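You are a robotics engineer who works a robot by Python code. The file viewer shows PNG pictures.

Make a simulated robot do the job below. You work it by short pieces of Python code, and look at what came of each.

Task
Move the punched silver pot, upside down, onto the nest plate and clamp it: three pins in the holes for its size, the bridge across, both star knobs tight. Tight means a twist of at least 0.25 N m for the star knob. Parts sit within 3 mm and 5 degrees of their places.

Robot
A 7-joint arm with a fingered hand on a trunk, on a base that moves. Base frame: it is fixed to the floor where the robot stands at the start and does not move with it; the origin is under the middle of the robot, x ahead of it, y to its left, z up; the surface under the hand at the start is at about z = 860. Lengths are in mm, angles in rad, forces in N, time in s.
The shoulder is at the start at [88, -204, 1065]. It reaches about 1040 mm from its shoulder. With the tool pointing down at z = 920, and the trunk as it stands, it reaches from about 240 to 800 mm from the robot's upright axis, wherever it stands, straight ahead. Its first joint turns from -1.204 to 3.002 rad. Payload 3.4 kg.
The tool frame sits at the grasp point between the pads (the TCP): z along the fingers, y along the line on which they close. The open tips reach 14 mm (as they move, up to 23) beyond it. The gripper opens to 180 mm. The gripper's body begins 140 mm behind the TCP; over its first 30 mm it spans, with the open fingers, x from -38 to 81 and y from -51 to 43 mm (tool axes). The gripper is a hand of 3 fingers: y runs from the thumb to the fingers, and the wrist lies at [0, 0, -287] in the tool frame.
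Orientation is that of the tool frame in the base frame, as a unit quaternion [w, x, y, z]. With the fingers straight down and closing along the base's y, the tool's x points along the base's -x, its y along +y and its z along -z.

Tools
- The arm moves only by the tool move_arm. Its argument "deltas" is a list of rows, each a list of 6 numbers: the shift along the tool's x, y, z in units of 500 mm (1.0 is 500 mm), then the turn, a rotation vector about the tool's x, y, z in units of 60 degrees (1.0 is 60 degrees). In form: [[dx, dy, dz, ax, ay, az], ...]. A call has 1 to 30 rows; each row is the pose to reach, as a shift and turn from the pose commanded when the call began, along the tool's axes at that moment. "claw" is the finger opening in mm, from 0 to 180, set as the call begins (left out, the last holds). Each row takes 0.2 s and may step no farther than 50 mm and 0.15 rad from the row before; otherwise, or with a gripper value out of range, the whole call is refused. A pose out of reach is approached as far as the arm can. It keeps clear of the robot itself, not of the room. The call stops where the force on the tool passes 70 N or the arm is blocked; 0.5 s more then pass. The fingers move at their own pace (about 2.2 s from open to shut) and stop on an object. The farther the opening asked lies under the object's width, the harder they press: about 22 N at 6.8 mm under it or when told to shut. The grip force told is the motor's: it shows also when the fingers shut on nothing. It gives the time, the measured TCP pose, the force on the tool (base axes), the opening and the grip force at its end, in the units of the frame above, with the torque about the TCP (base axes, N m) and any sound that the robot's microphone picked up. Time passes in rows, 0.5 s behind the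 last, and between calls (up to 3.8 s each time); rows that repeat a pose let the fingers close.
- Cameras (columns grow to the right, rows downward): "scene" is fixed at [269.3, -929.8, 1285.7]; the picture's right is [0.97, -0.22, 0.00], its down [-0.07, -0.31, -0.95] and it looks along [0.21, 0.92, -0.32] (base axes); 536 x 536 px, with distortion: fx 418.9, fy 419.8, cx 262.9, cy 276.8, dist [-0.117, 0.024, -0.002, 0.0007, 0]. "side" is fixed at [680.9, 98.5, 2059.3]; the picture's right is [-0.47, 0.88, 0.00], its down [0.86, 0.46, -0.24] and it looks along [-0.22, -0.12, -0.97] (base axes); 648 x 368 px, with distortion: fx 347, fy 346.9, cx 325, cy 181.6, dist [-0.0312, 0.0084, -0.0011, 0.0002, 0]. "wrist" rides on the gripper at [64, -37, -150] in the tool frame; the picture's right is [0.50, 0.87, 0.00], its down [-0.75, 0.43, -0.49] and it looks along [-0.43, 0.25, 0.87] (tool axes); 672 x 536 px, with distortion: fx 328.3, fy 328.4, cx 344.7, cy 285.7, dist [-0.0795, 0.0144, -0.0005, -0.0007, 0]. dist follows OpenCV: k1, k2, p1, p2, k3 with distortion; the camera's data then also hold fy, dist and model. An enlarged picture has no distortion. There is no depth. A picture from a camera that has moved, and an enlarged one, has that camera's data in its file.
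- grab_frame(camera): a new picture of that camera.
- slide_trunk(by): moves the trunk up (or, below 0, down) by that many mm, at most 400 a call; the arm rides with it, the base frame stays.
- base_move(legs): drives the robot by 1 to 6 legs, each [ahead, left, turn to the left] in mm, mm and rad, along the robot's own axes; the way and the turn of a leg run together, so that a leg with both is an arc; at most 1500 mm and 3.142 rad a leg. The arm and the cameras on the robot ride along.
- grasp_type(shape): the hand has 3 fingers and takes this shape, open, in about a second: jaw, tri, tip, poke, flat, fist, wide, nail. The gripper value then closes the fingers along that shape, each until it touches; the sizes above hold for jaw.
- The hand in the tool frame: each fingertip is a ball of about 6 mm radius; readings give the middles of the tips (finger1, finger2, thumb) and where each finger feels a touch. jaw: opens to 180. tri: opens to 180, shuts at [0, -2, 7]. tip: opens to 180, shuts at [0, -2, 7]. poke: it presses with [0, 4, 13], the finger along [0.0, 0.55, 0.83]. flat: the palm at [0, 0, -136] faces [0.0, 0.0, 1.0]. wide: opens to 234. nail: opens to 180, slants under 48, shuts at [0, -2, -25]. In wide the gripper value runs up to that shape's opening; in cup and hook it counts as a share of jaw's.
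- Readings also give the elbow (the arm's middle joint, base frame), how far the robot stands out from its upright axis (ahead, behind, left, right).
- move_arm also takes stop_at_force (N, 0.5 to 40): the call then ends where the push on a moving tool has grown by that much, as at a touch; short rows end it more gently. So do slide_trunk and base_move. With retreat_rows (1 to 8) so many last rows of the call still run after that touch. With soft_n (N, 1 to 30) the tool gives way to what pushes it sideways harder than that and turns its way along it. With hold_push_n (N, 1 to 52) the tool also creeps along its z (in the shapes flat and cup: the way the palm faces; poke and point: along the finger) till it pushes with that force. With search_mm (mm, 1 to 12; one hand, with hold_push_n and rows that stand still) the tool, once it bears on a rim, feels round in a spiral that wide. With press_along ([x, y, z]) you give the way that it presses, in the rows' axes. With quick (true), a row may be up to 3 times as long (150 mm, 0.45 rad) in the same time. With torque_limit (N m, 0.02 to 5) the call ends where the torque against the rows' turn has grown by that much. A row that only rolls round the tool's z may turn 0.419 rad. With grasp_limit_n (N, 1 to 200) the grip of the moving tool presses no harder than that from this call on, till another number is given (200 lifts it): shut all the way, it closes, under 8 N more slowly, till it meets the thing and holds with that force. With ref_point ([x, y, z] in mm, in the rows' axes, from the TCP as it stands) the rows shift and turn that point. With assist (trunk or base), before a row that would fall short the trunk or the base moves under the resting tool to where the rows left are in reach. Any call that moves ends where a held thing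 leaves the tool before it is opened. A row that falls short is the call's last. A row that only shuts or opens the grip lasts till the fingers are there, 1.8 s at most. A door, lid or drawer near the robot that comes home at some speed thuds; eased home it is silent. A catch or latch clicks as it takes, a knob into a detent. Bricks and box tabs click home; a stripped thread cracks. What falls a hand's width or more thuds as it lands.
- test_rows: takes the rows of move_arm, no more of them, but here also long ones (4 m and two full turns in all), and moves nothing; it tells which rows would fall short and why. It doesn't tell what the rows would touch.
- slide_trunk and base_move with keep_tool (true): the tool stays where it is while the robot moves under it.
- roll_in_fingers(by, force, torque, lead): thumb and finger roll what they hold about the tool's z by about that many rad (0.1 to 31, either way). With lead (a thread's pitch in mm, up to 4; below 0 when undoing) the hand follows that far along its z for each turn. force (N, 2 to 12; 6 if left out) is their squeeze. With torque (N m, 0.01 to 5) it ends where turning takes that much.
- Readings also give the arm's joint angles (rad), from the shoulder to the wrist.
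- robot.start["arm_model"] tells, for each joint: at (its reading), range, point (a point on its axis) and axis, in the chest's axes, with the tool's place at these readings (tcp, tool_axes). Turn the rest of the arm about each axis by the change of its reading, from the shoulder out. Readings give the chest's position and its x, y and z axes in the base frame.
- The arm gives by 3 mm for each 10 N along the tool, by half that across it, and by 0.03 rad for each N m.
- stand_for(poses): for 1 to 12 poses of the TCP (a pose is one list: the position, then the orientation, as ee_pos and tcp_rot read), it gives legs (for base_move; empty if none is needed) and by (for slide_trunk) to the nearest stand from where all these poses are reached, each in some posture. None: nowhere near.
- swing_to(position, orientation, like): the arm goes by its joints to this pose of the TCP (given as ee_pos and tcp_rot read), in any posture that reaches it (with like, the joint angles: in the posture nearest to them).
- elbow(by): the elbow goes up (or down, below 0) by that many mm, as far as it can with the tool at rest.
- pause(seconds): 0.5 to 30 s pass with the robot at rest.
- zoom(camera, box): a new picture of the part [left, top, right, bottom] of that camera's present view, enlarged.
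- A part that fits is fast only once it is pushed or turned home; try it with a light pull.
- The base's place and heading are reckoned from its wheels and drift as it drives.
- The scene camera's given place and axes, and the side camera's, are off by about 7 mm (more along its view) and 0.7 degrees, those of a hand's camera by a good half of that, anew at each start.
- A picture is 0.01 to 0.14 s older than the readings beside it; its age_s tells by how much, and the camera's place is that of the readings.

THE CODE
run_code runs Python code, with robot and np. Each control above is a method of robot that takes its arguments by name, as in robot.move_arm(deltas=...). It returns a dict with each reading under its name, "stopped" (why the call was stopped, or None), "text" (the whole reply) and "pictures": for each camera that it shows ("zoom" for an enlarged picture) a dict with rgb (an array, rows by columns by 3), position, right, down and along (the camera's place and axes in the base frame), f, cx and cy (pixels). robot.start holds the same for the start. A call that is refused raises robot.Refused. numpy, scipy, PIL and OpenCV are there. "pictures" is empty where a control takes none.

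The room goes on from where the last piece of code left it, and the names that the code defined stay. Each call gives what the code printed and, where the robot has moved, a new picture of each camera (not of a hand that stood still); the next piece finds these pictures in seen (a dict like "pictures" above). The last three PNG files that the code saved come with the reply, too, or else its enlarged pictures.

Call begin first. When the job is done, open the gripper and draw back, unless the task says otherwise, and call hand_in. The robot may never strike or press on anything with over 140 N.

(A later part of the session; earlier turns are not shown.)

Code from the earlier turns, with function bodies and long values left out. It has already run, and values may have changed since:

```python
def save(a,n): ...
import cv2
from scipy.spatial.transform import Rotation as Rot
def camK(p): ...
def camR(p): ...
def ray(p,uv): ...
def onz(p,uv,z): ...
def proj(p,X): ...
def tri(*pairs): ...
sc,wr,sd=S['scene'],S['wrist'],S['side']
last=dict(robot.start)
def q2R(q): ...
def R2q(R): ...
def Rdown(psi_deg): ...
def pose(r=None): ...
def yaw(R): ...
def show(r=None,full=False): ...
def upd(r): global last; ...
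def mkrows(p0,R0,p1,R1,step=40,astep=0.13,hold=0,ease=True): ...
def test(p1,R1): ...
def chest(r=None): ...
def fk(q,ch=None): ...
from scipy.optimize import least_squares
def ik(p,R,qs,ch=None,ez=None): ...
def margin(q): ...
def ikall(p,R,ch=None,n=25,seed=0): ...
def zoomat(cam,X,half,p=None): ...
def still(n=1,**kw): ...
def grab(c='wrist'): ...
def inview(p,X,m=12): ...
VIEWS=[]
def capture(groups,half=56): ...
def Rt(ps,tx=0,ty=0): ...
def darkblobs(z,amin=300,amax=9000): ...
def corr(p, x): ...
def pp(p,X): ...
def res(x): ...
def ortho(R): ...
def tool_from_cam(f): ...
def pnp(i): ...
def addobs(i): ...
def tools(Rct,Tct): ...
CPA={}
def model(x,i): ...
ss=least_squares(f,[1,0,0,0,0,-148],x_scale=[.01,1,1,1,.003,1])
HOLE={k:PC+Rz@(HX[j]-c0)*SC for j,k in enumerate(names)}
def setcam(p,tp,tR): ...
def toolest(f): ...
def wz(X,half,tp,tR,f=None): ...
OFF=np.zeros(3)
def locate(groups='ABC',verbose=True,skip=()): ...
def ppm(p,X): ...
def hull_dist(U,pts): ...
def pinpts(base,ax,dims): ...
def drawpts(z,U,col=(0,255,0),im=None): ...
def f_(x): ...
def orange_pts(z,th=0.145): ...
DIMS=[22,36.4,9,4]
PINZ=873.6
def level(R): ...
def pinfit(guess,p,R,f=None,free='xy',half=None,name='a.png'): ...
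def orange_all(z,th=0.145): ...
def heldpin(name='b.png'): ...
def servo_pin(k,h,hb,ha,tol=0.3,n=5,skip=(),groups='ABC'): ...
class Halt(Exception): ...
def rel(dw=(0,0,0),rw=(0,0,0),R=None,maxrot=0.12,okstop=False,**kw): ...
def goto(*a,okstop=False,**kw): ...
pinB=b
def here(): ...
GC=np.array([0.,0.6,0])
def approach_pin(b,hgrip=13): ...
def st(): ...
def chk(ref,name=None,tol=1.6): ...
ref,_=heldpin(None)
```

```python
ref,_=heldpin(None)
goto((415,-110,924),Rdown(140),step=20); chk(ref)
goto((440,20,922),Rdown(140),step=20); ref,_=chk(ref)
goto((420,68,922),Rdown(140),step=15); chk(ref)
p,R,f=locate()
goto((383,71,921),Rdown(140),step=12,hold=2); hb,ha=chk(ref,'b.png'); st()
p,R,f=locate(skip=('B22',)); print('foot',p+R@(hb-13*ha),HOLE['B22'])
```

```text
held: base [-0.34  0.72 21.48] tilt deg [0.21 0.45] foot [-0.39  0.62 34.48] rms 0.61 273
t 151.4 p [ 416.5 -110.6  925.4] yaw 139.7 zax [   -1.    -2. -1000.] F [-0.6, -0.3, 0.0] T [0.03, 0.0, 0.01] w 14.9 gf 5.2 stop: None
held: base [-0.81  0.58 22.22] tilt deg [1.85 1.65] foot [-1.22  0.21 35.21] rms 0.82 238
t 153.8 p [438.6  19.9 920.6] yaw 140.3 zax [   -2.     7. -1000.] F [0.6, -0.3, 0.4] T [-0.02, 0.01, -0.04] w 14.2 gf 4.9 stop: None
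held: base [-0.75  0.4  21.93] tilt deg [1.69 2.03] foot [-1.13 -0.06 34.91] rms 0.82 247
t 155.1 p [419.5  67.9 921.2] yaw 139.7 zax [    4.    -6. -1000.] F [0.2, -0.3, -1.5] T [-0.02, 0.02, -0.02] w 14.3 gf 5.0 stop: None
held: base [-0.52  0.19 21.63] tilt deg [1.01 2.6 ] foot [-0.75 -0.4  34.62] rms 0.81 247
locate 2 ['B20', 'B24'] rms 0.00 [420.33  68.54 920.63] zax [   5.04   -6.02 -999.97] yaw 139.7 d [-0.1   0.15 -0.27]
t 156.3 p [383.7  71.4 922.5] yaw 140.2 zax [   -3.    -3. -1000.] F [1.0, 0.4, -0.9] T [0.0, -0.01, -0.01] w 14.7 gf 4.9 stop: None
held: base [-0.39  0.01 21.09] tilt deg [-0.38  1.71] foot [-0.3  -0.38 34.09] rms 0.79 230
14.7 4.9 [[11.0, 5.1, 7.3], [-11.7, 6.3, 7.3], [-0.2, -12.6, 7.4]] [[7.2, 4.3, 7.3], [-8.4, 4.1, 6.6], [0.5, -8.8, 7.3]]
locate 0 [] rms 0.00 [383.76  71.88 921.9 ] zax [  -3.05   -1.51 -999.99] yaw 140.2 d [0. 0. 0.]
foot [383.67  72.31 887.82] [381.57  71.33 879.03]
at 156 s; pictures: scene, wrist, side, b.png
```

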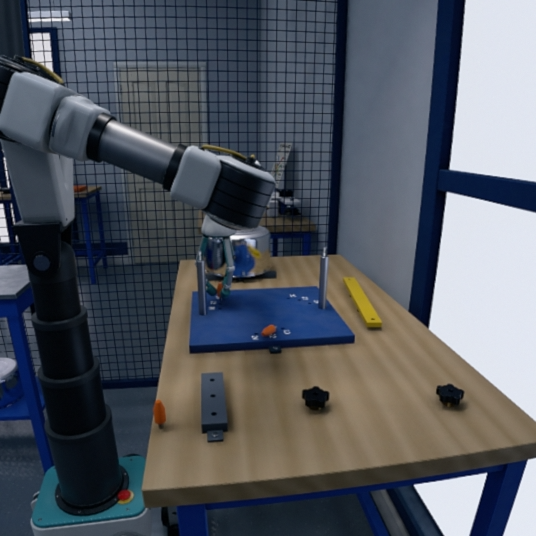

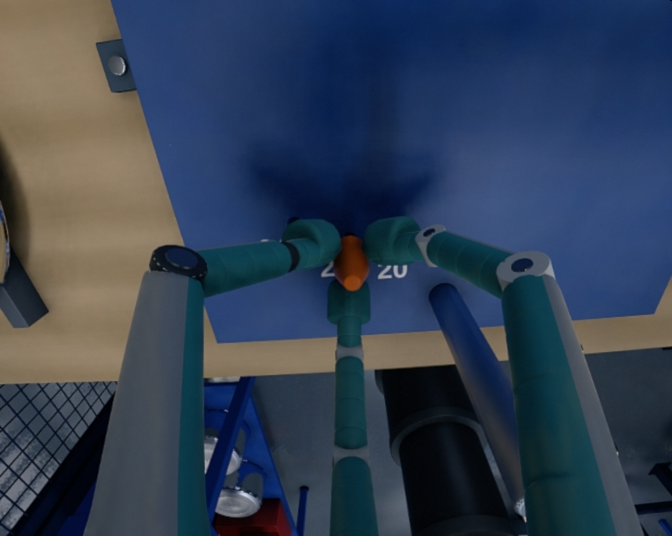

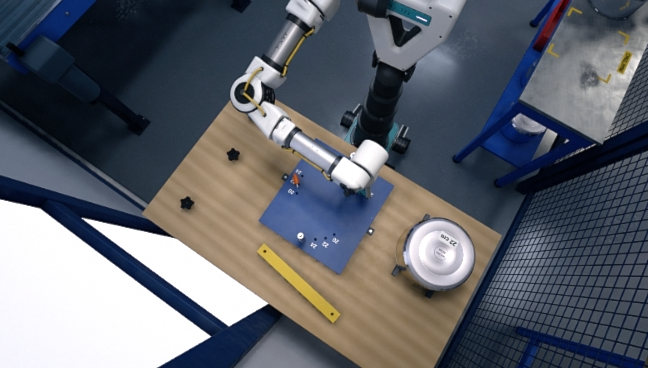

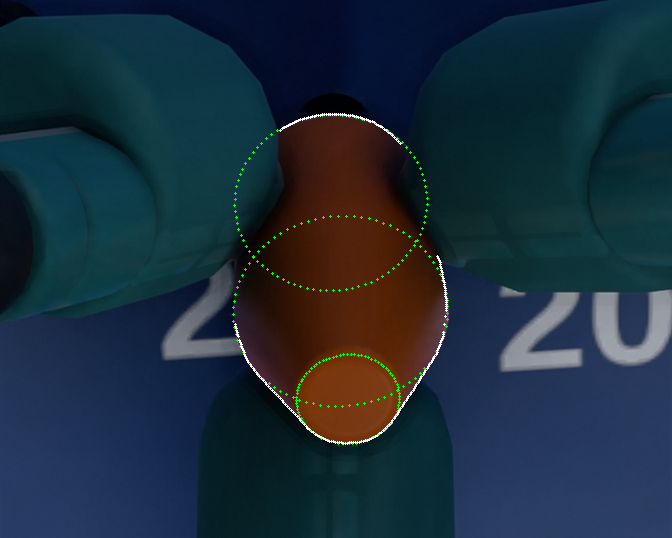

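```python
XF=ss.x.copy()
def orth(z,c,zpl,half=55,res=0.2):
    g=np.arange(-half,half,res); X,Y=np.meshgrid(c[0]+g,c[1]+g)
    P=np.c_[X.ravel(),Y.ravel(),np.full(X.size,zpl)]; U=ppm(z,P).astype(np.float32).reshape(*X.shape,2)
    im=cv2.remap(z['rgb'],U[...,0],U[...,1],cv2.INTER_LINEAR,borderValue=(0,0,0)); return im
def white(im):
    im=im.astype(np.float32); return ((im[...,0]>70)&(im[...,0]>0.68*im[...,2])&(im[...,0]<1.08*im[...,2])&(im[...,0]>0.85*im[...,1])).astype(np.float32)
def shiftof(T,W,m=25):
    r=cv2.matchTemplate(cv2.GaussianBlur(T,(0,0),1.5),cv2.GaussianBlur(W,(0,0),1.5)[m:-m,m:-m],cv2.TM_CCORR)
    j,i=np.unravel_index(r.argmax(),r.shape)
    def sub(a,b,c): return 0.5*(a-c)/(a-2*b+c)
    di=sub(*r[j,i-1:i+2]) if 0<i<2*m else 0; dj=sub(*r[j-1:j+2,i]) if 0<j<2*m else 0
    return np.array([i+di-m,j+dj-m])*0.2
TP={i:model(XF,i) for i in CPA}
for zpl in (879,880):
    Ws=[white(orth(setcam(VIEWS[i]['zooms']['B'],*TP[i]),HOLE['B22'],zpl)) for i in range(11,18)]
    print(zpl,[shiftof(Ws[0],w).round(2).tolist() for w in Ws])
```

```text
879 [[0.0, 0.03], [0.15, -0.03], [0.35, 0.06], [0.43, 0.25], [0.31, 0.34], [0.12, 0.42], [-0.06, 0.33]]
880 [[0.0, 0.03], [0.02, 0.03], [0.07, 0.07], [0.06, 0.13], [0.02, 0.07], [-0.07, 0.05], [-0.11, -0.0]]
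at 156 s; pictures: none, as the robot has not moved
```

```python
PLZ=879.9
TEMP={}
for g in 'ABC':
    Ws=[white(orth(setcam(VIEWS[i]['zooms'][g],*TP[i]),HOLE[g+'22'],PLZ)) for i in range(0,18) if g in VIEWS[i]['zooms']]
    TEMP[g]=(np.mean(Ws,0)>0.4).astype(np.float32)
def locate2(g,name=None):
    p,R,f=here(); fc=setcam(f,p,R); X=HOLE[g+'22']; d=camR(fc)[2]@(X-fc['position'])
    z=wz(X,max(56,328*55/d),p,R,f); im=orth(z,X,PLZ); W=white(im)
    W*=cv2.dilate(TEMP[g],np.ones((41,41)))
    if W.sum()<500: raise Halt('no digits')
    s_=shiftof(TEMP[g],W)
    if name: save(np.dstack([TEMP[g]*255,W*255,im[...,2]])[::-1],name)
    return p+[*s_,0],R,s_
def servo_pin(k,h,ref,tol=0.35,n=5):
    for i in range(n+1):
        hb,ha=chk(ref,tol=2.5); foot_t=hb-13*ha
        p,R,s_=locate2(k[0],'a.png')
        foot=p+R@foot_t; ax=R@ha
        e=np.array([*HOLE[k][:2],PLZ+h])-foot; rw=np.cross(ax,[0,0,1.])
        print(' foot err',e,'tilt',np.degrees(ax[:2]),'shift',s_)
        if np.linalg.norm(e)>20: raise Halt('far')
        if (np.linalg.norm(e[:2])<tol and abs(e[2])<1.2 and np.linalg.norm(rw)<0.02) or i==n: break
        if np.linalg.norm(rw)<0.015: rw*=0
        d=e+R@foot_t-Rot.from_rotvec(rw).as_matrix()@R@foot_t
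        rel(d,rw,R,step=5,hold=3,verbose=False)
    return p,R,hb,ha
p,R,hb,ha=servo_pin('B22',2.5,hb)
save(zoomat('scene',HOLE['B22']+[0,0,15],45,sc)['rgb'],'b.png')
```

```text
held: base [-0.4   0.01 21.14] tilt deg [-0.39  1.72] foot [-0.32 -0.38 34.13] rms 0.85 233
 foot err [-1.83 -0.63 -5.37] tilt [-1.22 -0.98] shift [-0.26 -0.36]
held: base [-0.29  0.09 21.2 ] tilt deg [-0.08  1.87] foot [-0.27 -0.33 34.19] rms 0.67 216
 foot err [ 0.71 -0.28  2.07] tilt [-0.04 -0.45] shift [-0.57  0.22]
held: base [-0.37  0.12 21.43] tilt deg [-0.14  1.96] foot [-0.34 -0.32 34.42] rms 0.69 224
 foot err [-1.17  0.01 -0.68] tilt [-0.23 -0.47] shift [-0.05  0.26]
held: base [-0.31  0.08 21.24] tilt deg [-0.08  1.91] foot [-0.3  -0.35 34.23] rms 0.67 227
 foot err [ 0.43 -0.31 -0.03] tilt [-0.09 -0.54] shift [-0.97 -0.2 ]
held: base [-0.25  0.02 21.04] tilt deg [-0.01  1.89] foot [-0.25 -0.41 34.03] rms 0.66 227
 foot err [ 0.32 -0.37 -0.23] tilt [-0.01 -0.52] shift [-1.02 -0.14]
held: base [-0.34  0.11 21.36] tilt deg [-0.11  1.93] foot [-0.32 -0.33 34.35] rms 0.69 226
 foot err [-0.56  0.62  0.1 ] tilt [-0.13 -0.55] shift [-0.34  0.39]
at 161 s; pictures: scene, wrist, side, a.png, b.png
```

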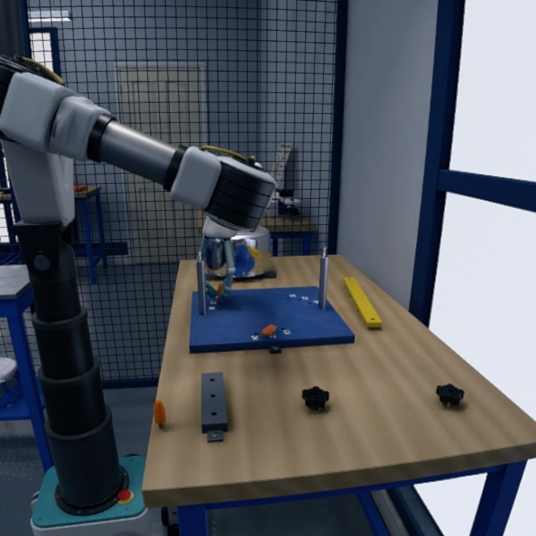

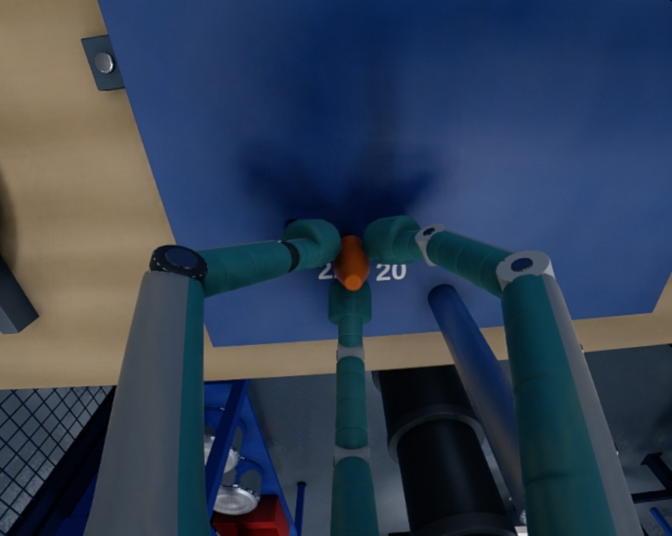

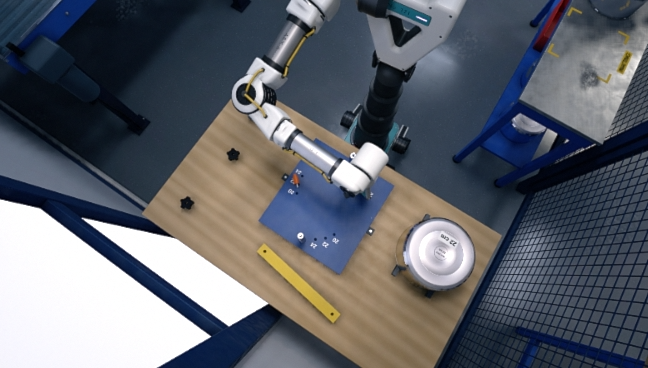

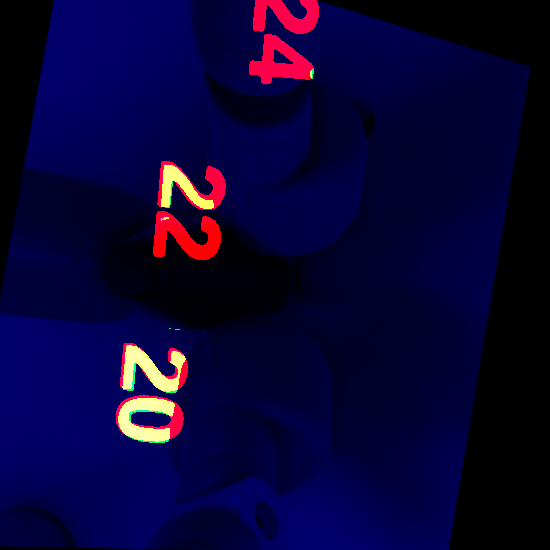

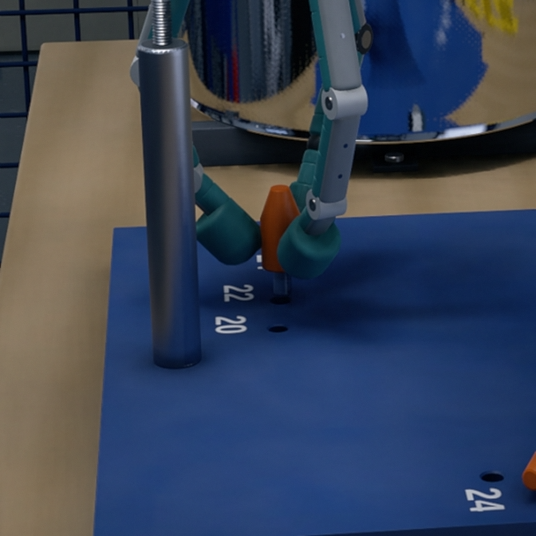

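```python
rel([-0.3,0.3,-7],R=R,step=1.5,hold=1,stop_at_force=3,okstop=True)
hb2,ha2=heldpin('b.png'); p,R,s_=locate2('B'); print('foot',p+R@(hb2-13*ha2),np.degrees((R@ha2)[:2])); st()
save(zoomat('scene',HOLE['B22']+[0,0,15],45,sc)['rgb'],'a.png')
```

```text
t 162.5 p [382.4  70.3 909.9] yaw 140.4 zax [  -21.   -18. -1000.] F [0.2, 0.1, 0.1] T [0.01, 0.01, -0.02] w 14.3 gf 4.9 stop: None
held: base [-0.13 -0.31 20.81] tilt deg [1.49 0.12] foot [-0.47 -0.33 33.81] rms 0.63 211
foot [381.25  71.32 876.42] [ 2.23 -0.06]
14.3 4.9 [[11.0, 5.1, 7.3], [-11.9, 6.2, 7.3], [0.2, -14.2, 7.1]] [[8.2, 3.5, 7.2], [-8.6, 4.0, 6.9], [-0.6, -9.1, 8.1]]
at 162 s; pictures: scene, wrist, side, b.png, a.png
```

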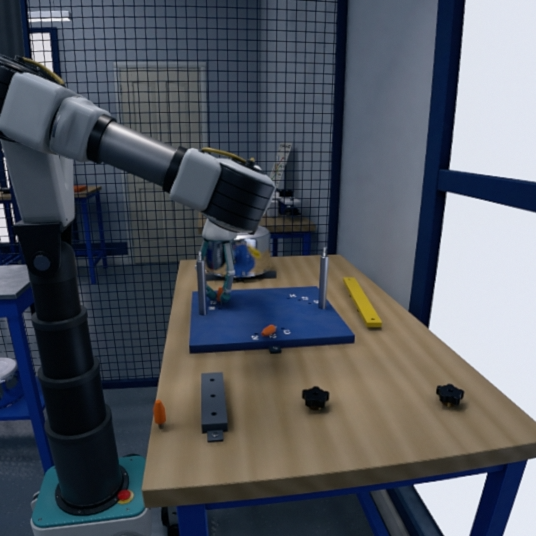

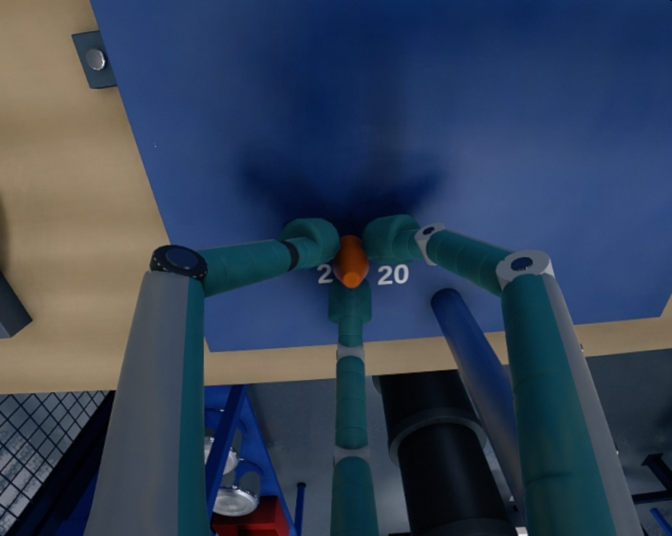

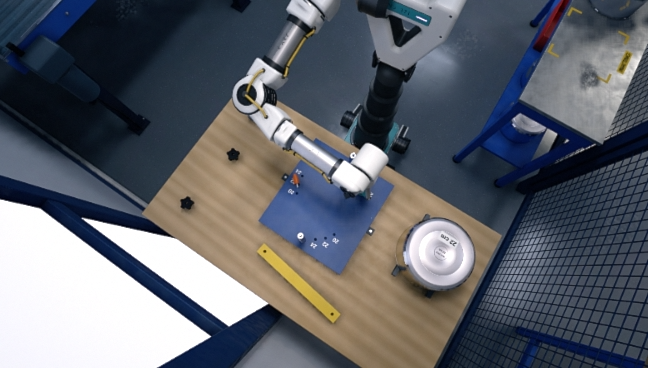

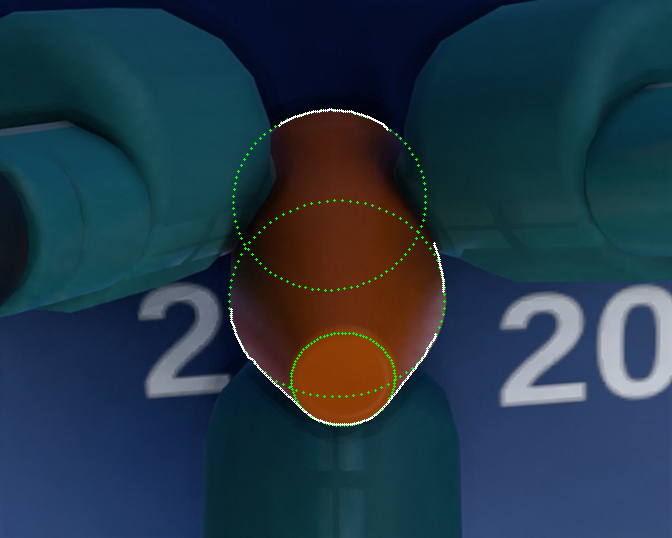

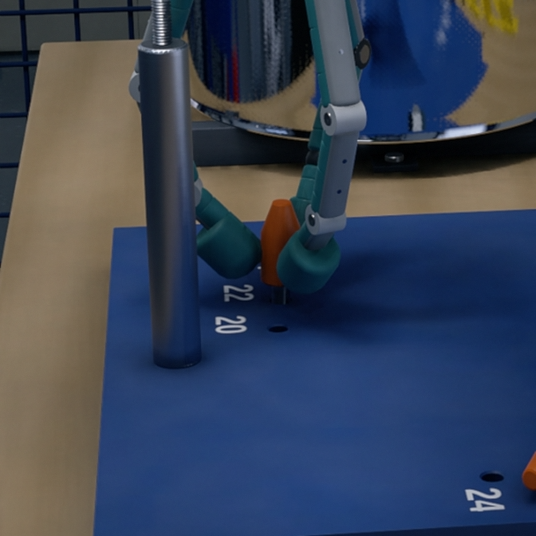

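```python
rel([-0.5,0,-12],R=R,step=1.5,hold=1,stop_at_force=3,okstop=True)
hb2,ha2=heldpin(None); p,R,s_=locate2('B'); print('base',p+R@hb2,np.degrees((R@ha2)[:2])); st()
save(zoomat('scene',HOLE['B22']+[0,0,15],45,sc)['rgb'],'a.png')
```

```text
t 165.1 p [383.9  70.2 899.8] yaw 140.1 zax [  -23.   -17. -1000.] F [0.6, 0.7, 0.9] T [-0.01, -0.01, -0.01] w 14.3 gf 4.9 stop: stopped in row 10: the force on the tool changed by as much as was asked; the commanded pose now lies on the row's line, as far along as the tool got
held: base [-0.7   0.25 21.35] tilt deg [0.81 0.91] foot [-0.88  0.04 34.35] rms 0.69 227
base [381.26  71.14 878.96] [ 1.3  -0.29]
14.3 4.9 [[11.0, 5.1, 7.3], [-11.9, 6.2, 7.3], [0.5, -13.0, 6.9]] [[7.8, 4.1, 6.7], [-8.4, 4.7, 7.3], [0.4, -9.0, 8.1]]
at 165 s; pictures: scene, wrist, side, a.png
```

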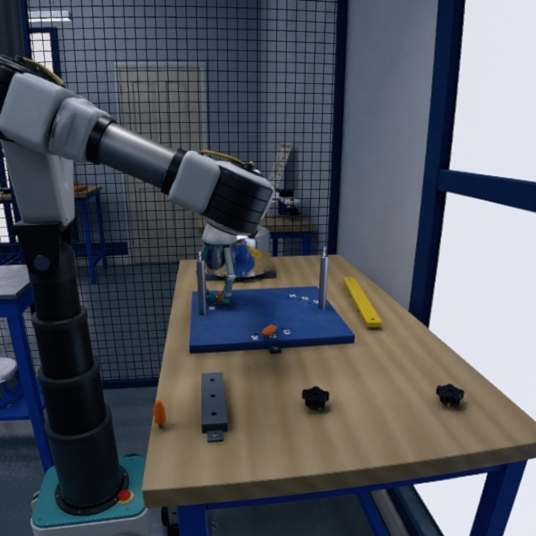

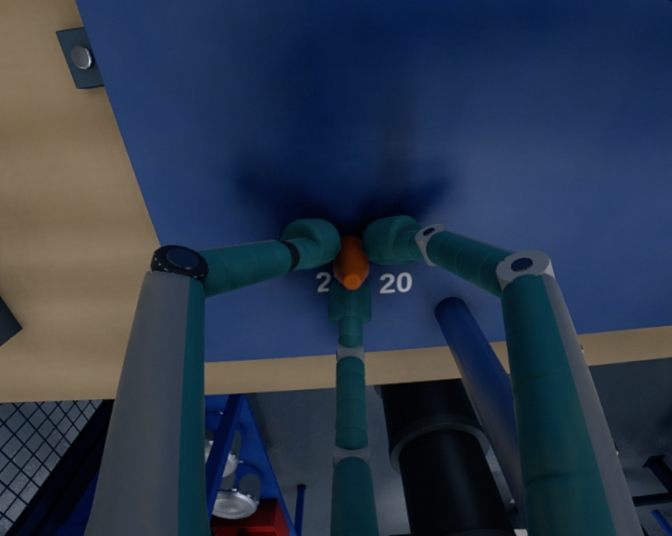

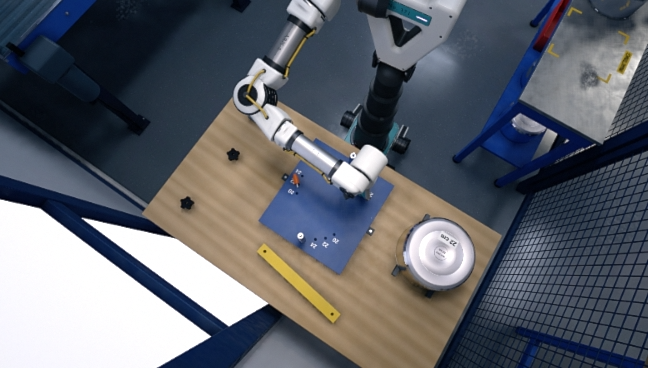

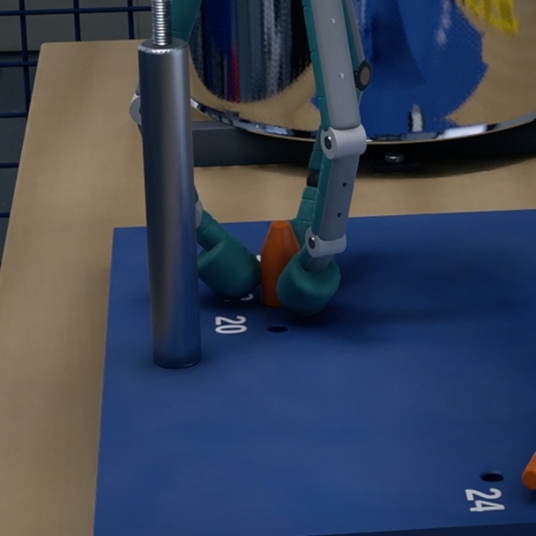

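```python
still(2,claw=34); show()
rel([0,0,45],step=12)
p,R,f=locate(); pinfit([*HOLE['B22'][:2],PLZ],p,R,f,'all',name=None)
goto((430,50,960),Rdown(140))
save(zoomat('scene',HOLE['B22']+[0,0,15],45,sc)['rgb'],'a.png')
goto((430,-200,980),Rdown(140)); 
pinA=np.array([229.,-383,PINZ])
goto((pinA[0],pinA[1],950),Rdown(140),hold=3); print(last['joint angles'],last['elbow'])
p,R,f=here(); b,a=pinfit(pinA,p,R,f,name='b.png'); pinfit(b,p,R,f,'all',name=None); pinA=b
```

```text
t 166.5 p [383.9  70.1 899.5] yaw 140.1 zax [  -23.   -17. -1000.] F [0.9, -0.7, 0.1] T [0.01, -0.02, -0.02] w 33.0 gf 0.0 stop: None
t 167.8 p [379.8  69.3 944.4] yaw 140.2 zax [  -21.   -16. -1000.] F [0.0, -0.2, 0.8] T [0.02, -0.01, 0.0] w 33.2 gf 0.1 stop: None
locate 1 ['A24'] rms 0.00 [381.34  69.8  944.84] zax [ -19.71  -15.74 -999.68] yaw 140.3 d [ 0.97 -0.51  0.35]
pin all [381.3   71.31 878.25] tilt deg [-0.06  0.24] rms 1.01 200
t 168.8 p [433.8  49.5 961.1] yaw 140.3 zax [   -3.    -1. -1000.] F [-0.7, -0.3, 0.0] T [0.02, -0.03, 0.0] w 33.2 gf 0.0 stop: None
t 170.9 p [ 427.7 -198.1  980. ] yaw 139.7 zax [    2.     6. -1000.] F [0.5, -0.2, -0.4] T [0.0, -0.01, -0.01] w 33.2 gf 0.1 stop: None
t 172.9 p [ 228.9 -386.7  948.6] yaw 140.0 zax [    0.    -0. -1000.] F [-0.1, -0.1, 0.0] T [0.04, 0.01, -0.03] w 33.2 gf 0.0 stop: None
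[1.03, 1.794, -1.492, 2.323, -1.815, 1.164, -0.29] [-22.2, -582.1, 1387.9]
pin xy [ 229.02 -381.2   873.6 ] tilt deg [0. 0.] rms 0.50 189
pin all [ 228.94 -381.2   873.38] tilt deg [0.1  0.06] rms 0.41 189
at 173 s; pictures: scene, wrist, side, a.png, b.png
```

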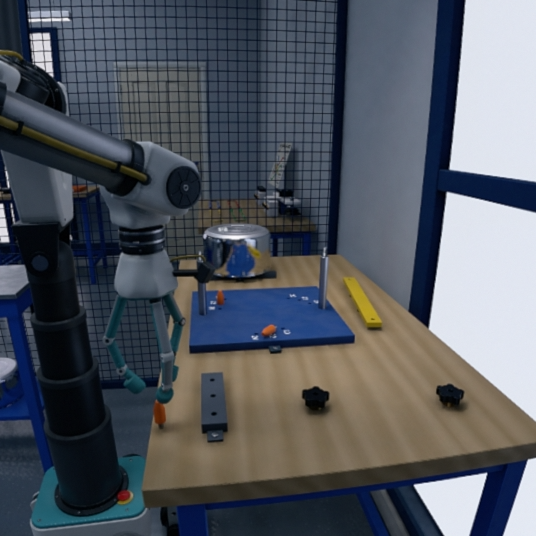

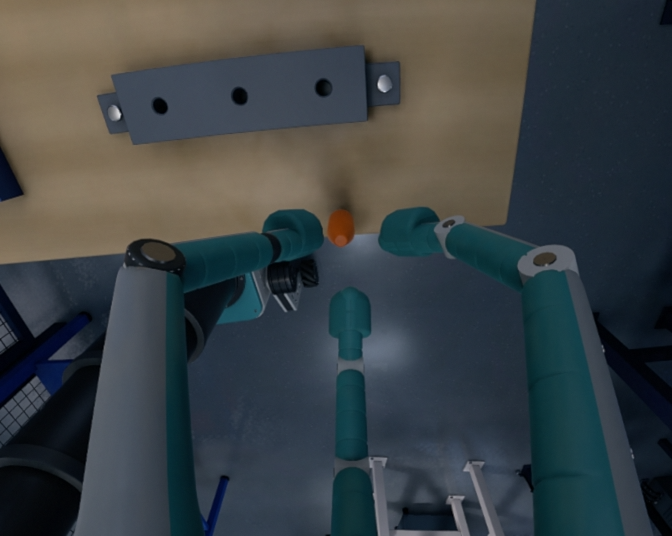

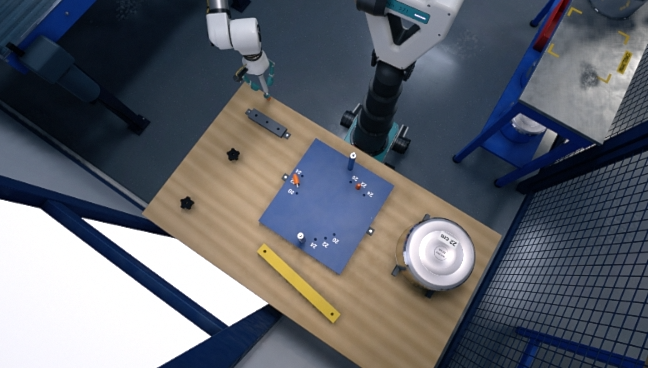

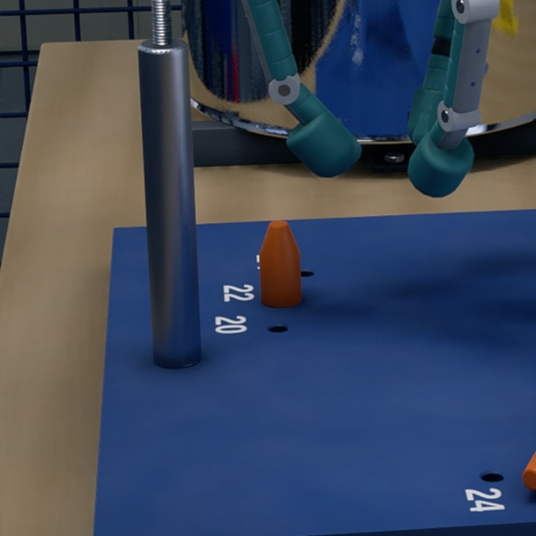

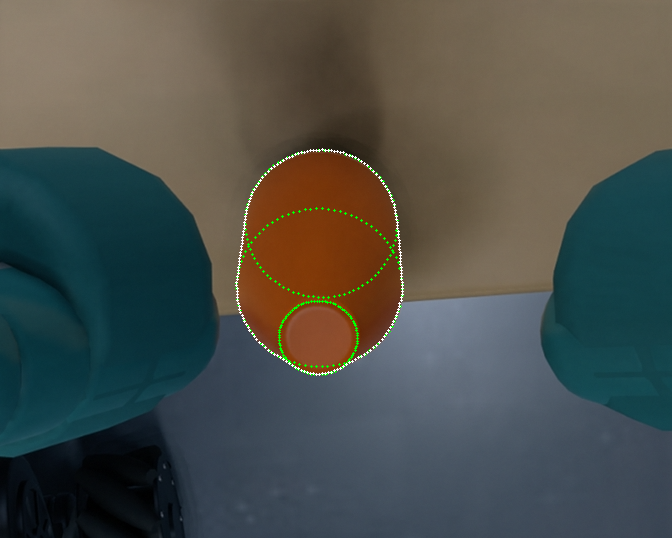

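```python
b=approach_pin(pinA)
still(2,claw=24)
still(6,claw=0,grasp_limit_n=5); show(); st()
ref,_=heldpin('b.png')
rel([0,0,3],hold=1); chk(ref)
rel([18,15,2],step=8,hold=1); chk(ref,'b.png'); st()
```

```text
pin xy [ 229.04 -381.2   873.6 ] tilt deg [0. 0.] rms 0.44 189
t 174.1 p [ 228.4 -380.9  914.4] yaw 140.0 zax [    0.    -0. -1000.] F [0.1, 0.1, -0.2] T [-0.01, 0.01, 0.01] w 35.1 gf 0.1 stop: None
pin xy [ 228.43 -381.37  873.6 ] tilt deg [0. 0.] rms 0.80 225
t 175.4 p [ 229.9 -380.   893.3] yaw 140.0 zax [    0.    -0. -1000.] F [-0.9, 0.7, 0.3] T [0.01, 0.02, -0.04] w 35.1 gf 0.1 stop: None
pin xyz [ 227.9  -381.37  873.05] tilt deg [0. 0.] rms 0.54 222
  e [-1.14 -0.61 -0.7 ]
pin xyz [ 227.81 -380.96  872.31] tilt deg [0. 0.] rms 0.47 223
  e [-0.24 -0.76 -0.67]
pin xyz [ 228.08 -381.03  872.98] tilt deg [0. 0.] rms 0.50 226
  e [-0.04  0.33 -0.57]
t 179.6 p [ 229.  -381.1  893. ] yaw 140.0 zax [    0.    -0. -1000.] F [-0.6, -0.2, -0.7] T [0.03, 0.01, 0.02] w 15.8 gf 4.8 stop: None
15.8 4.8 [[11.6, 6.2, 6.4], [-12.6, 6.5, 6.6], [-0.1, -13.7, 6.8]] [[7.7, 4.4, 7.1], [-8.7, 3.8, 6.9], [-0.5, -8.8, 7.1]]
held: base [-0.36  0.01 19.74] tilt deg [0.43 1.89] foot [-0.46 -0.42 32.73] rms 0.58 260
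t 180.2 p [ 227.9 -381.5  896.4] yaw 140.0 zax [    0.    -0. -1000.] F [0.3, 0.8, 0.2] T [0.01, 0.0, 0.0] w 15.8 gf 4.6 stop: None
held: base [-0.41  0.02 19.9 ] tilt deg [0.39 1.98] foot [-0.5  -0.43 32.9 ] rms 0.63 260
t 181.4 p [ 245.9 -366.5  898.7] yaw 140.0 zax [    0.    -0. -1000.] F [-0.2, -0.3, -0.7] T [0.06, 0.0, 0.05] w 15.8 gf 5.2 stop: None
held: base [-0.48  0.02 19.89] tilt deg [0.52 1.98] foot [-0.6  -0.43 32.88] rms 0.72 270
15.8 5.2 [[11.6, 6.2, 6.4], [-12.6, 6.5, 6.6], [-0.1, -13.7, 6.8]] [[7.5, 4.0, 7.1], [-7.7, 4.2, 6.9], [-0.6, -9.2, 6.9]]
at 181 s; pictures: scene, wrist, side, a.png, b.png
```

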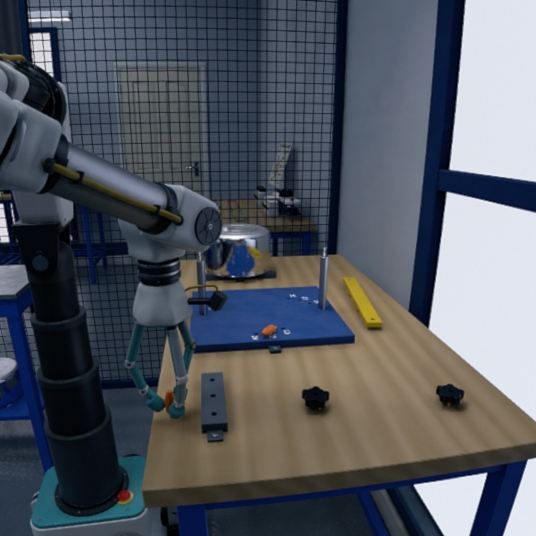

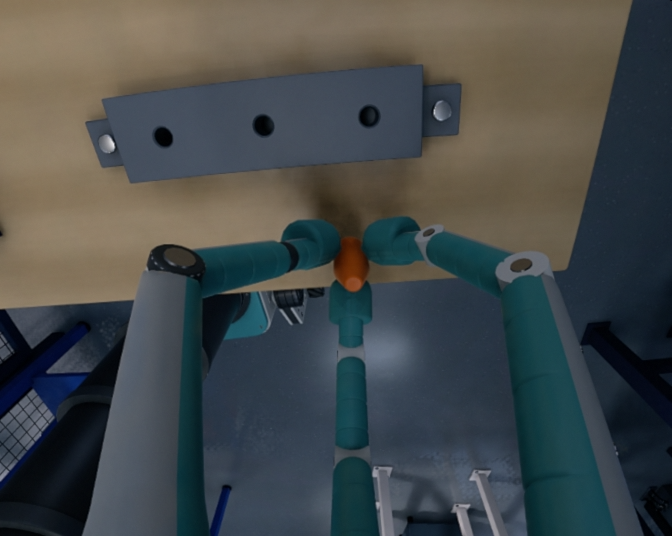

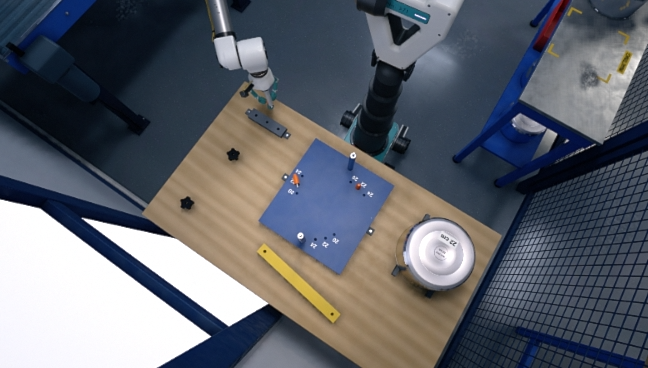

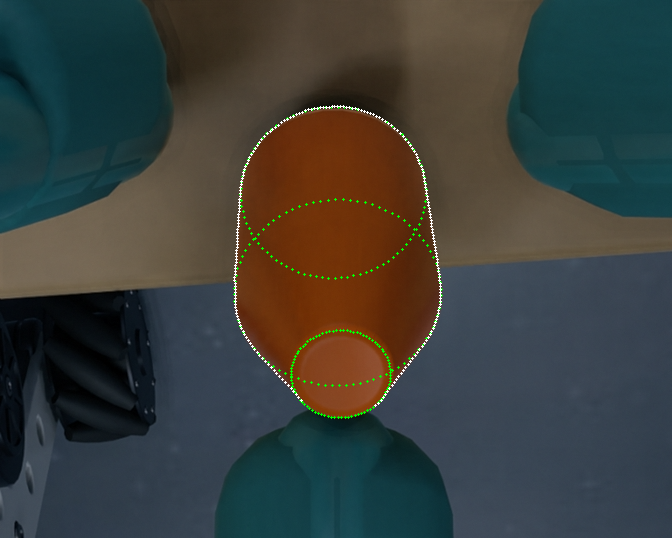

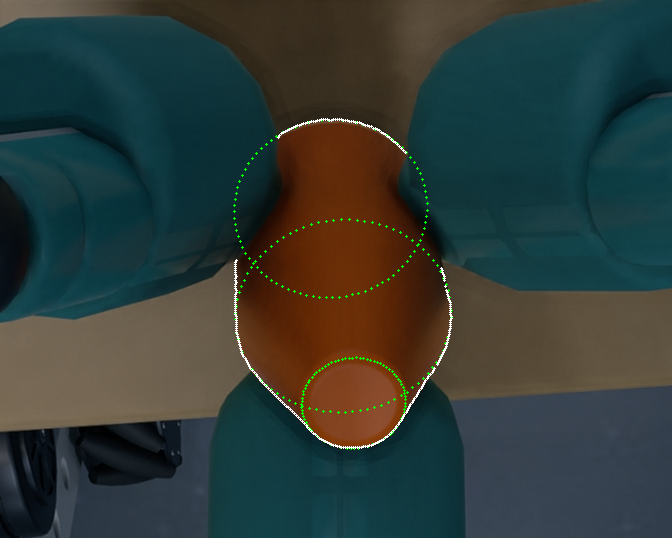

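```python
ref,_=heldpin(None)
goto((252,-360,928),Rdown(140),step=12); ref,_=chk(ref)
goto((340,-270,928),Rdown(175),step=20,astep=0.1); ref,_=chk(ref)
goto((400,-170,925),Rdown(213),step=20,astep=0.1); ref,_=chk(ref)
goto((420,-50,923),Rdown(213),step=20); ref,_=chk(ref)
goto((520,45,922),Rdown(213),step=20); ref,_=chk(ref)
goto((590,52.5,921),Rdown(213),step=15); ref,_=chk(ref,'b.png'); st(); print(last['joint angles'])
assert ref[2]<25
p,R,hb,ha=servo_pin('C22',2.5,ref,tol=0.6,n=4)
save(zoomat('scene',HOLE['C22']+[0,0,15],45,sc)['rgb'],'b.png')
```

```text
held: base [-0.47  0.02 19.83] tilt deg [0.55 1.95] foot [-0.59 -0.43 32.82] rms 0.72 273
t 182.4 p [ 251.9 -359.3  926.1] yaw 140.0 zax [    0.    -0. -1000.] F [0.2, 0.3, 0.0] T [0.02, -0.02, 0.01] w 15.8 gf 5.3 stop: None
held: base [-0.83  0.23 20.5 ] tilt deg [0.59 1.96] foot [-0.96 -0.21 33.5 ] rms 0.58 280
t 184.2 p [ 341.5 -268.4  930.4] yaw 175.2 zax [   -2.     0. -1000.] F [0.0, 0.2, -0.4] T [0.02, 0.02, 0.01] w 15.0 gf 5.1 stop: None
held: base [-0.45  0.17 20.66] tilt deg [0.29 0.33] foot [-0.52  0.1  33.66] rms 0.62 268
t 186.0 p [ 400.4 -169.8  923.1] yaw -147.2 zax [    2.    -8. -1000.] F [0.2, -0.7, -0.3] T [-0.01, 0.03, 0.01] w 15.0 gf 4.8 stop: None
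held: base [-0.9   0.25 20.51] tilt deg [ 1.05 -0.24] foot [-1.14  0.3  33.51] rms 0.49 267
t 188.0 p [418.9 -51.2 923.8] yaw -146.8 zax [    1.     4. -1000.] F [-0.3, -1.3, -0.4] T [0.01, -0.01, 0.02] w 15.0 gf 5.1 stop: None
held: base [-0.92  0.3  20.48] tilt deg [ 1.11 -0.34] foot [-1.17  0.38 33.48] rms 0.47 248
t 189.9 p [519.1  44.5 921.6] yaw -146.9 zax [   -1.     2. -1000.] F [-0.6, 1.2, 0.5] T [-0.05, -0.02, -0.01] w 15.0 gf 5.4 stop: None
held: base [-1.04  0.34 20.92] tilt deg [ 0.99 -0.2 ] foot [-1.26  0.38 33.92] rms 0.42 255
t 191.4 p [590.1  53.1 922.1] yaw -147.4 zax [    1.    -2. -1000.] F [0.0, 0.3, 0.0] T [-0.05, 0.01, 0.03] w 15.1 gf 4.2 stop: None
held: base [-1.3   0.35 21.11] tilt deg [ 0.3  -0.58] foot [-1.37  0.49 34.11] rms 0.50 260
15.1 4.2 [[10.4, 5.8, 7.7], [-11.8, 5.9, 6.7], [-0.1, -13.8, 7.6]] [[6.2, 4.1, 7.0], [-9.1, 2.9, 7.1], [-0.4, -8.8, 6.7]]
[1.281, 0.178, -1.445, 1.073, -1.866, 1.499, -1.253]
held: base [-1.33  0.37 21.17] tilt deg [ 0.29 -0.59] foot [-1.39  0.5  34.16] rms 0.51 261
 foot err [ 2.04  1.74 -4.7 ] tilt [-0.1   0.85] shift [-1.01 -1.2 ]
held: base [-1.16  0.33 20.88] tilt deg [ 0.13 -0.88] foot [-1.18  0.53 33.88] rms 0.47 257
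 foot err [-0.4   0.46 -1.16] tilt [-0.54  1.11] shift [-0.84 -0.43]
held: base [-1.09  0.3  20.7 ] tilt deg [ 0.18 -0.94] foot [-1.13  0.51 33.7 ] rms 0.51 260
 foot err [-0.03 -0.   -0.14] tilt [ 0.27 -0.14] shift [-1.35 -1.17]
at 194 s; pictures: scene, wrist, side, a.png, b.png
```

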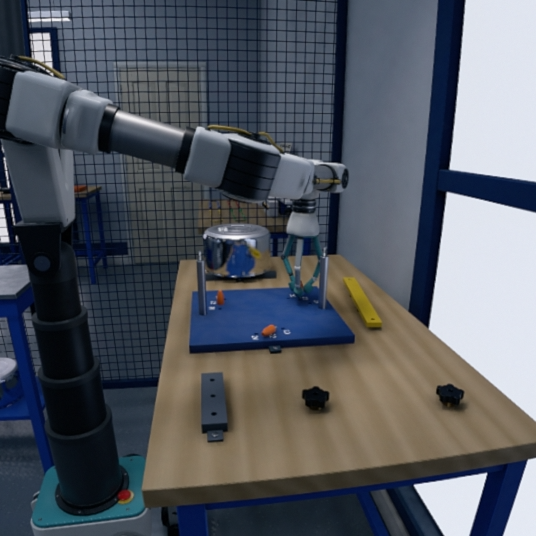

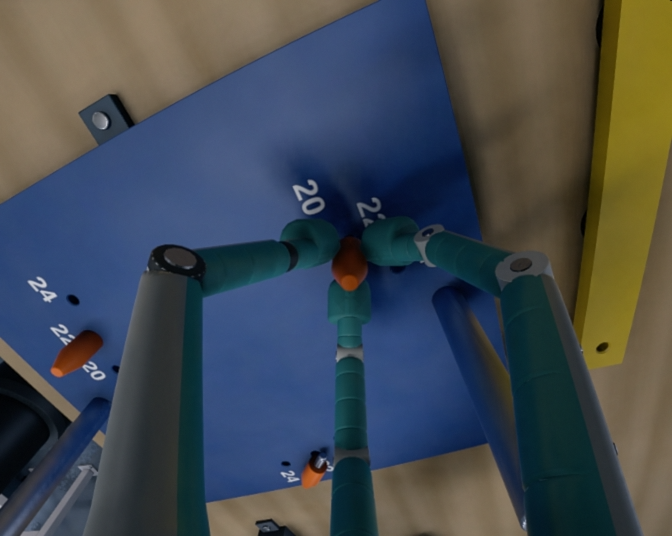

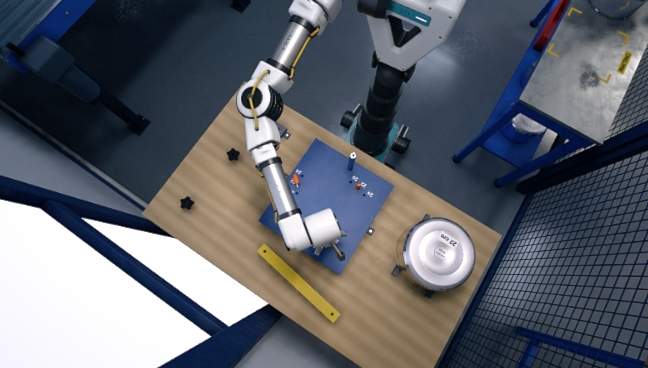

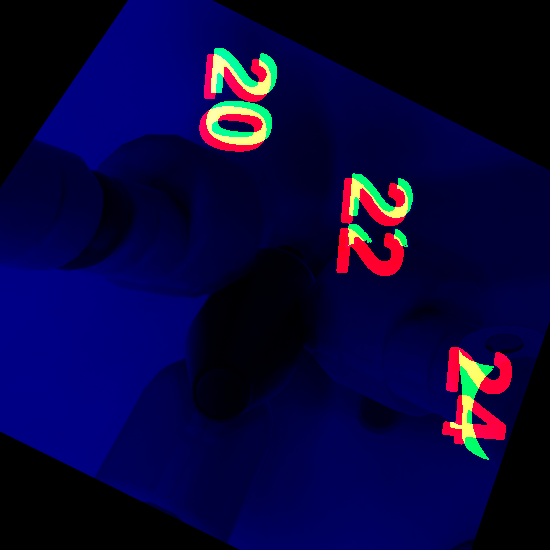

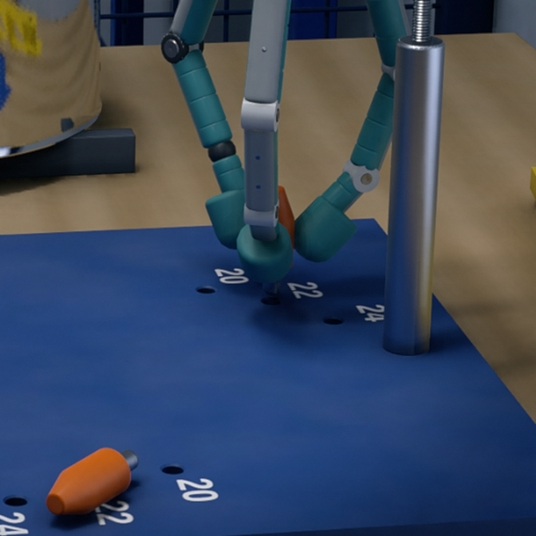

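```python
rel([0,0,-7],R=R,step=1.5,hold=1,stop_at_force=3,okstop=True)
hb2,ha2=heldpin(None); p,R,s_=locate2('C'); ft=p+R@(hb2-13*ha2); print('foot',ft,np.degrees((R@ha2)[:2])); st()
if not last['stopped'] and ft[2]<878:
    e=HOLE['C22']-(p+R@(hb2+13*ha2))
    rel([*np.clip(e[:2],-1,1)*0.6,-13],R=R,step=1.5,hold=1,stop_at_force=3,okstop=True)
    hb2,ha2=heldpin(None); p,R,s_=locate2('C'); print('base',p+R@hb2,np.degrees((R@ha2)[:2])); st()
save(zoomat('scene',HOLE['C22']+[0,0,15],45,sc)['rgb'],'a.png')
```

```text
t 195.0 p [591.9  52.6 908.4] yaw -147.2 zax [  -13.    17. -1000.] F [0.4, -0.7, 0.0] T [-0.02, 0.02, 0.03] w 15.0 gf 4.2 stop: None
held: base [-0.94  0.66 20.09] tilt deg [ 2.06 -1.03] foot [-1.41  0.89 33.08] rms 0.59 233
foot [590.53  52.19 875.85] [1.91 0.99]
15.0 4.2 [[11.8, 5.7, 7.0], [-11.9, 6.5, 7.2], [-0.4, -12.5, 7.2]] [[6.9, 4.0, 6.9], [-8.0, 4.2, 6.9], [-0.9, -9.2, 7.0]]
t 197.6 p [592.2  53.  899.1] yaw -147.2 zax [  -13.    17. -1000.] F [-0.1, -1.8, 1.1] T [-0.02, 0.02, 0.01] w 15.3 gf 4.6 stop: stopped in row 10: the force on the tool changed by as much as was asked; the commanded pose now lies on the row's line, as far along as the tool got
held: base [-1.72  1.01 20.28] tilt deg [ 1.56 -1.73] foot [-2.07  1.4  33.27] rms 0.59 220
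base [590.41  51.84 879.05] [1.12 1.34]
15.3 4.6 [[11.8, 5.7, 7.0], [-11.9, 6.5, 7.2], [-0.4, -12.5, 7.2]] [[7.4, 3.5, 7.0], [-9.1, 4.5, 7.0], [-0.8, -9.2, 6.8]]
at 198 s; pictures: scene, wrist, side, a.png
```

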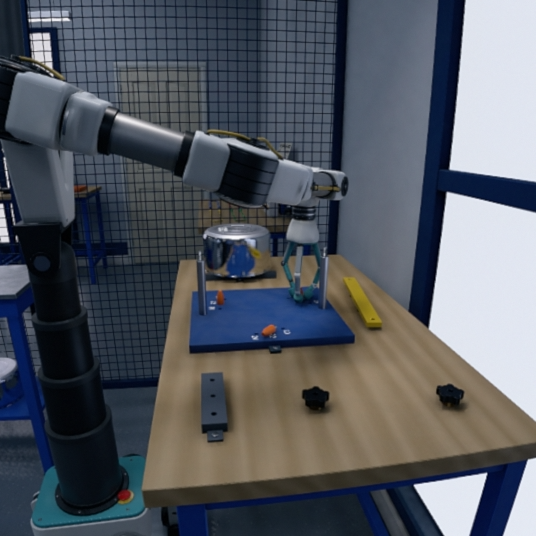

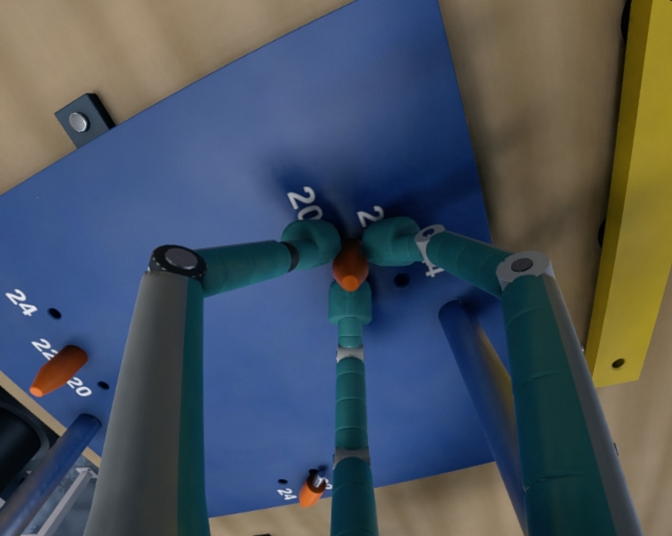

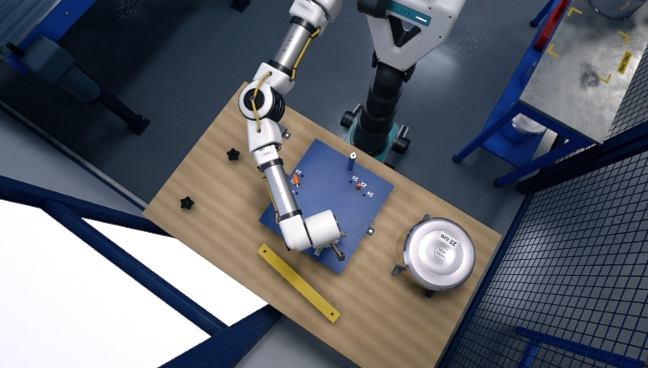

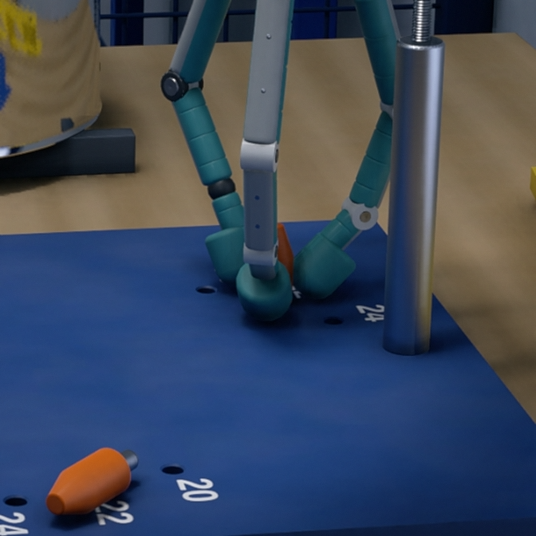

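```python
still(2,claw=34); rel([0,0,48],step=12)
goto((510,40,960),Rdown(213))
save(zoomat('scene',HOLE['C22']+[0,0,15],45,sc)['rgb'],'b.png')
goto((480,-80,960),Rdown(213),claw=90,hold=3)
def lyingpts(z): return orange_all(z)
LV=[]
p,R,f=locate(); z=wz([468,-120,889],65,p,R,f); LV.append((z,lyingpts(z)))
goto((480,-130,960),Rdown(100),hold=3)
p,R,f=locate(); z=wz([468,-120,889],65,p,R,f); LV.append((z,lyingpts(z)))
def unl(x): return x[:3],np.array([np.cos(x[3])*np.cos(x[4]),np.sin(x[3])*np.cos(x[4]),np.sin(x[4])])
def fitlying(LV,x0):
    x0=np.array(x0,float)
    s_=least_squares(lambda d:np.concatenate([hull_dist(ppm(z,pinpts(*unl(x0+d),DIMS)),c) for z,c in LV]),np.zeros(5)+1e-3,loss='soft_l1',x_scale=[1,1,1,.03,.03],jac='3-point')
    x=x0+s_.x; print(x[:3],np.degrees(x[3:]),np.sqrt(np.mean(s_.fun**2))); return x
xl=fitlying(LV,[478,-115,889,np.radians(220),0])
save(np.hstack([drawpts(z,ppm(z,pinpts(*unl(xl),DIMS))) for z,c in LV]),'a.png')
```

```text
t 200.4 p [591.7  53.8 946.2] yaw -147.2 zax [  -11.    18. -1000.] F [0.5, -0.3, 0.1] T [-0.01, -0.01, -0.01] w 35.1 gf 0.0 stop: None
t 201.5 p [509.8  38.3 958.9] yaw -147.3 zax [    4.    -1. -1000.] F [-0.1, 0.4, 0.0] T [0.01, -0.02, 0.03] w 35.1 gf 0.1 stop: None
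t 203.2 p [480.7 -75.7 963. ] yaw -146.8 zax [   -4.     1. -1000.] F [-0.6, -0.9, 0.2] T [-0.05, 0.03, -0.01] w 89.2 gf 0.1 stop: None
locate 4 ['A24', 'A20', 'B20', 'B24'] rms 0.11 [479.53 -76.29 962.5 ] zax [  -4.17    1.73 -999.99] yaw -146.7 d [-0.61 -0.97 -0.63]
t 207.2 p [ 480.6 -133.   958.4] yaw 99.8 zax [    3.    -3. -1000.] F [0.4, -0.2, -0.1] T [0.02, 0.03, -0.01] w 89.2 gf 0.0 stop: None
locate 4 ['A24', 'A20', 'B24', 'B20'] rms 0.07 [ 479.56 -132.45  957.56] zax [   -0.63     0.7  -1000.  ] yaw 99.8 d [-1.09 -0.07 -0.42]
[ 471.91 -122.42  888.78] [221.46  -0.02] 7.084577965217013
at 207 s; pictures: scene, wrist, side, b.png, a.png
```

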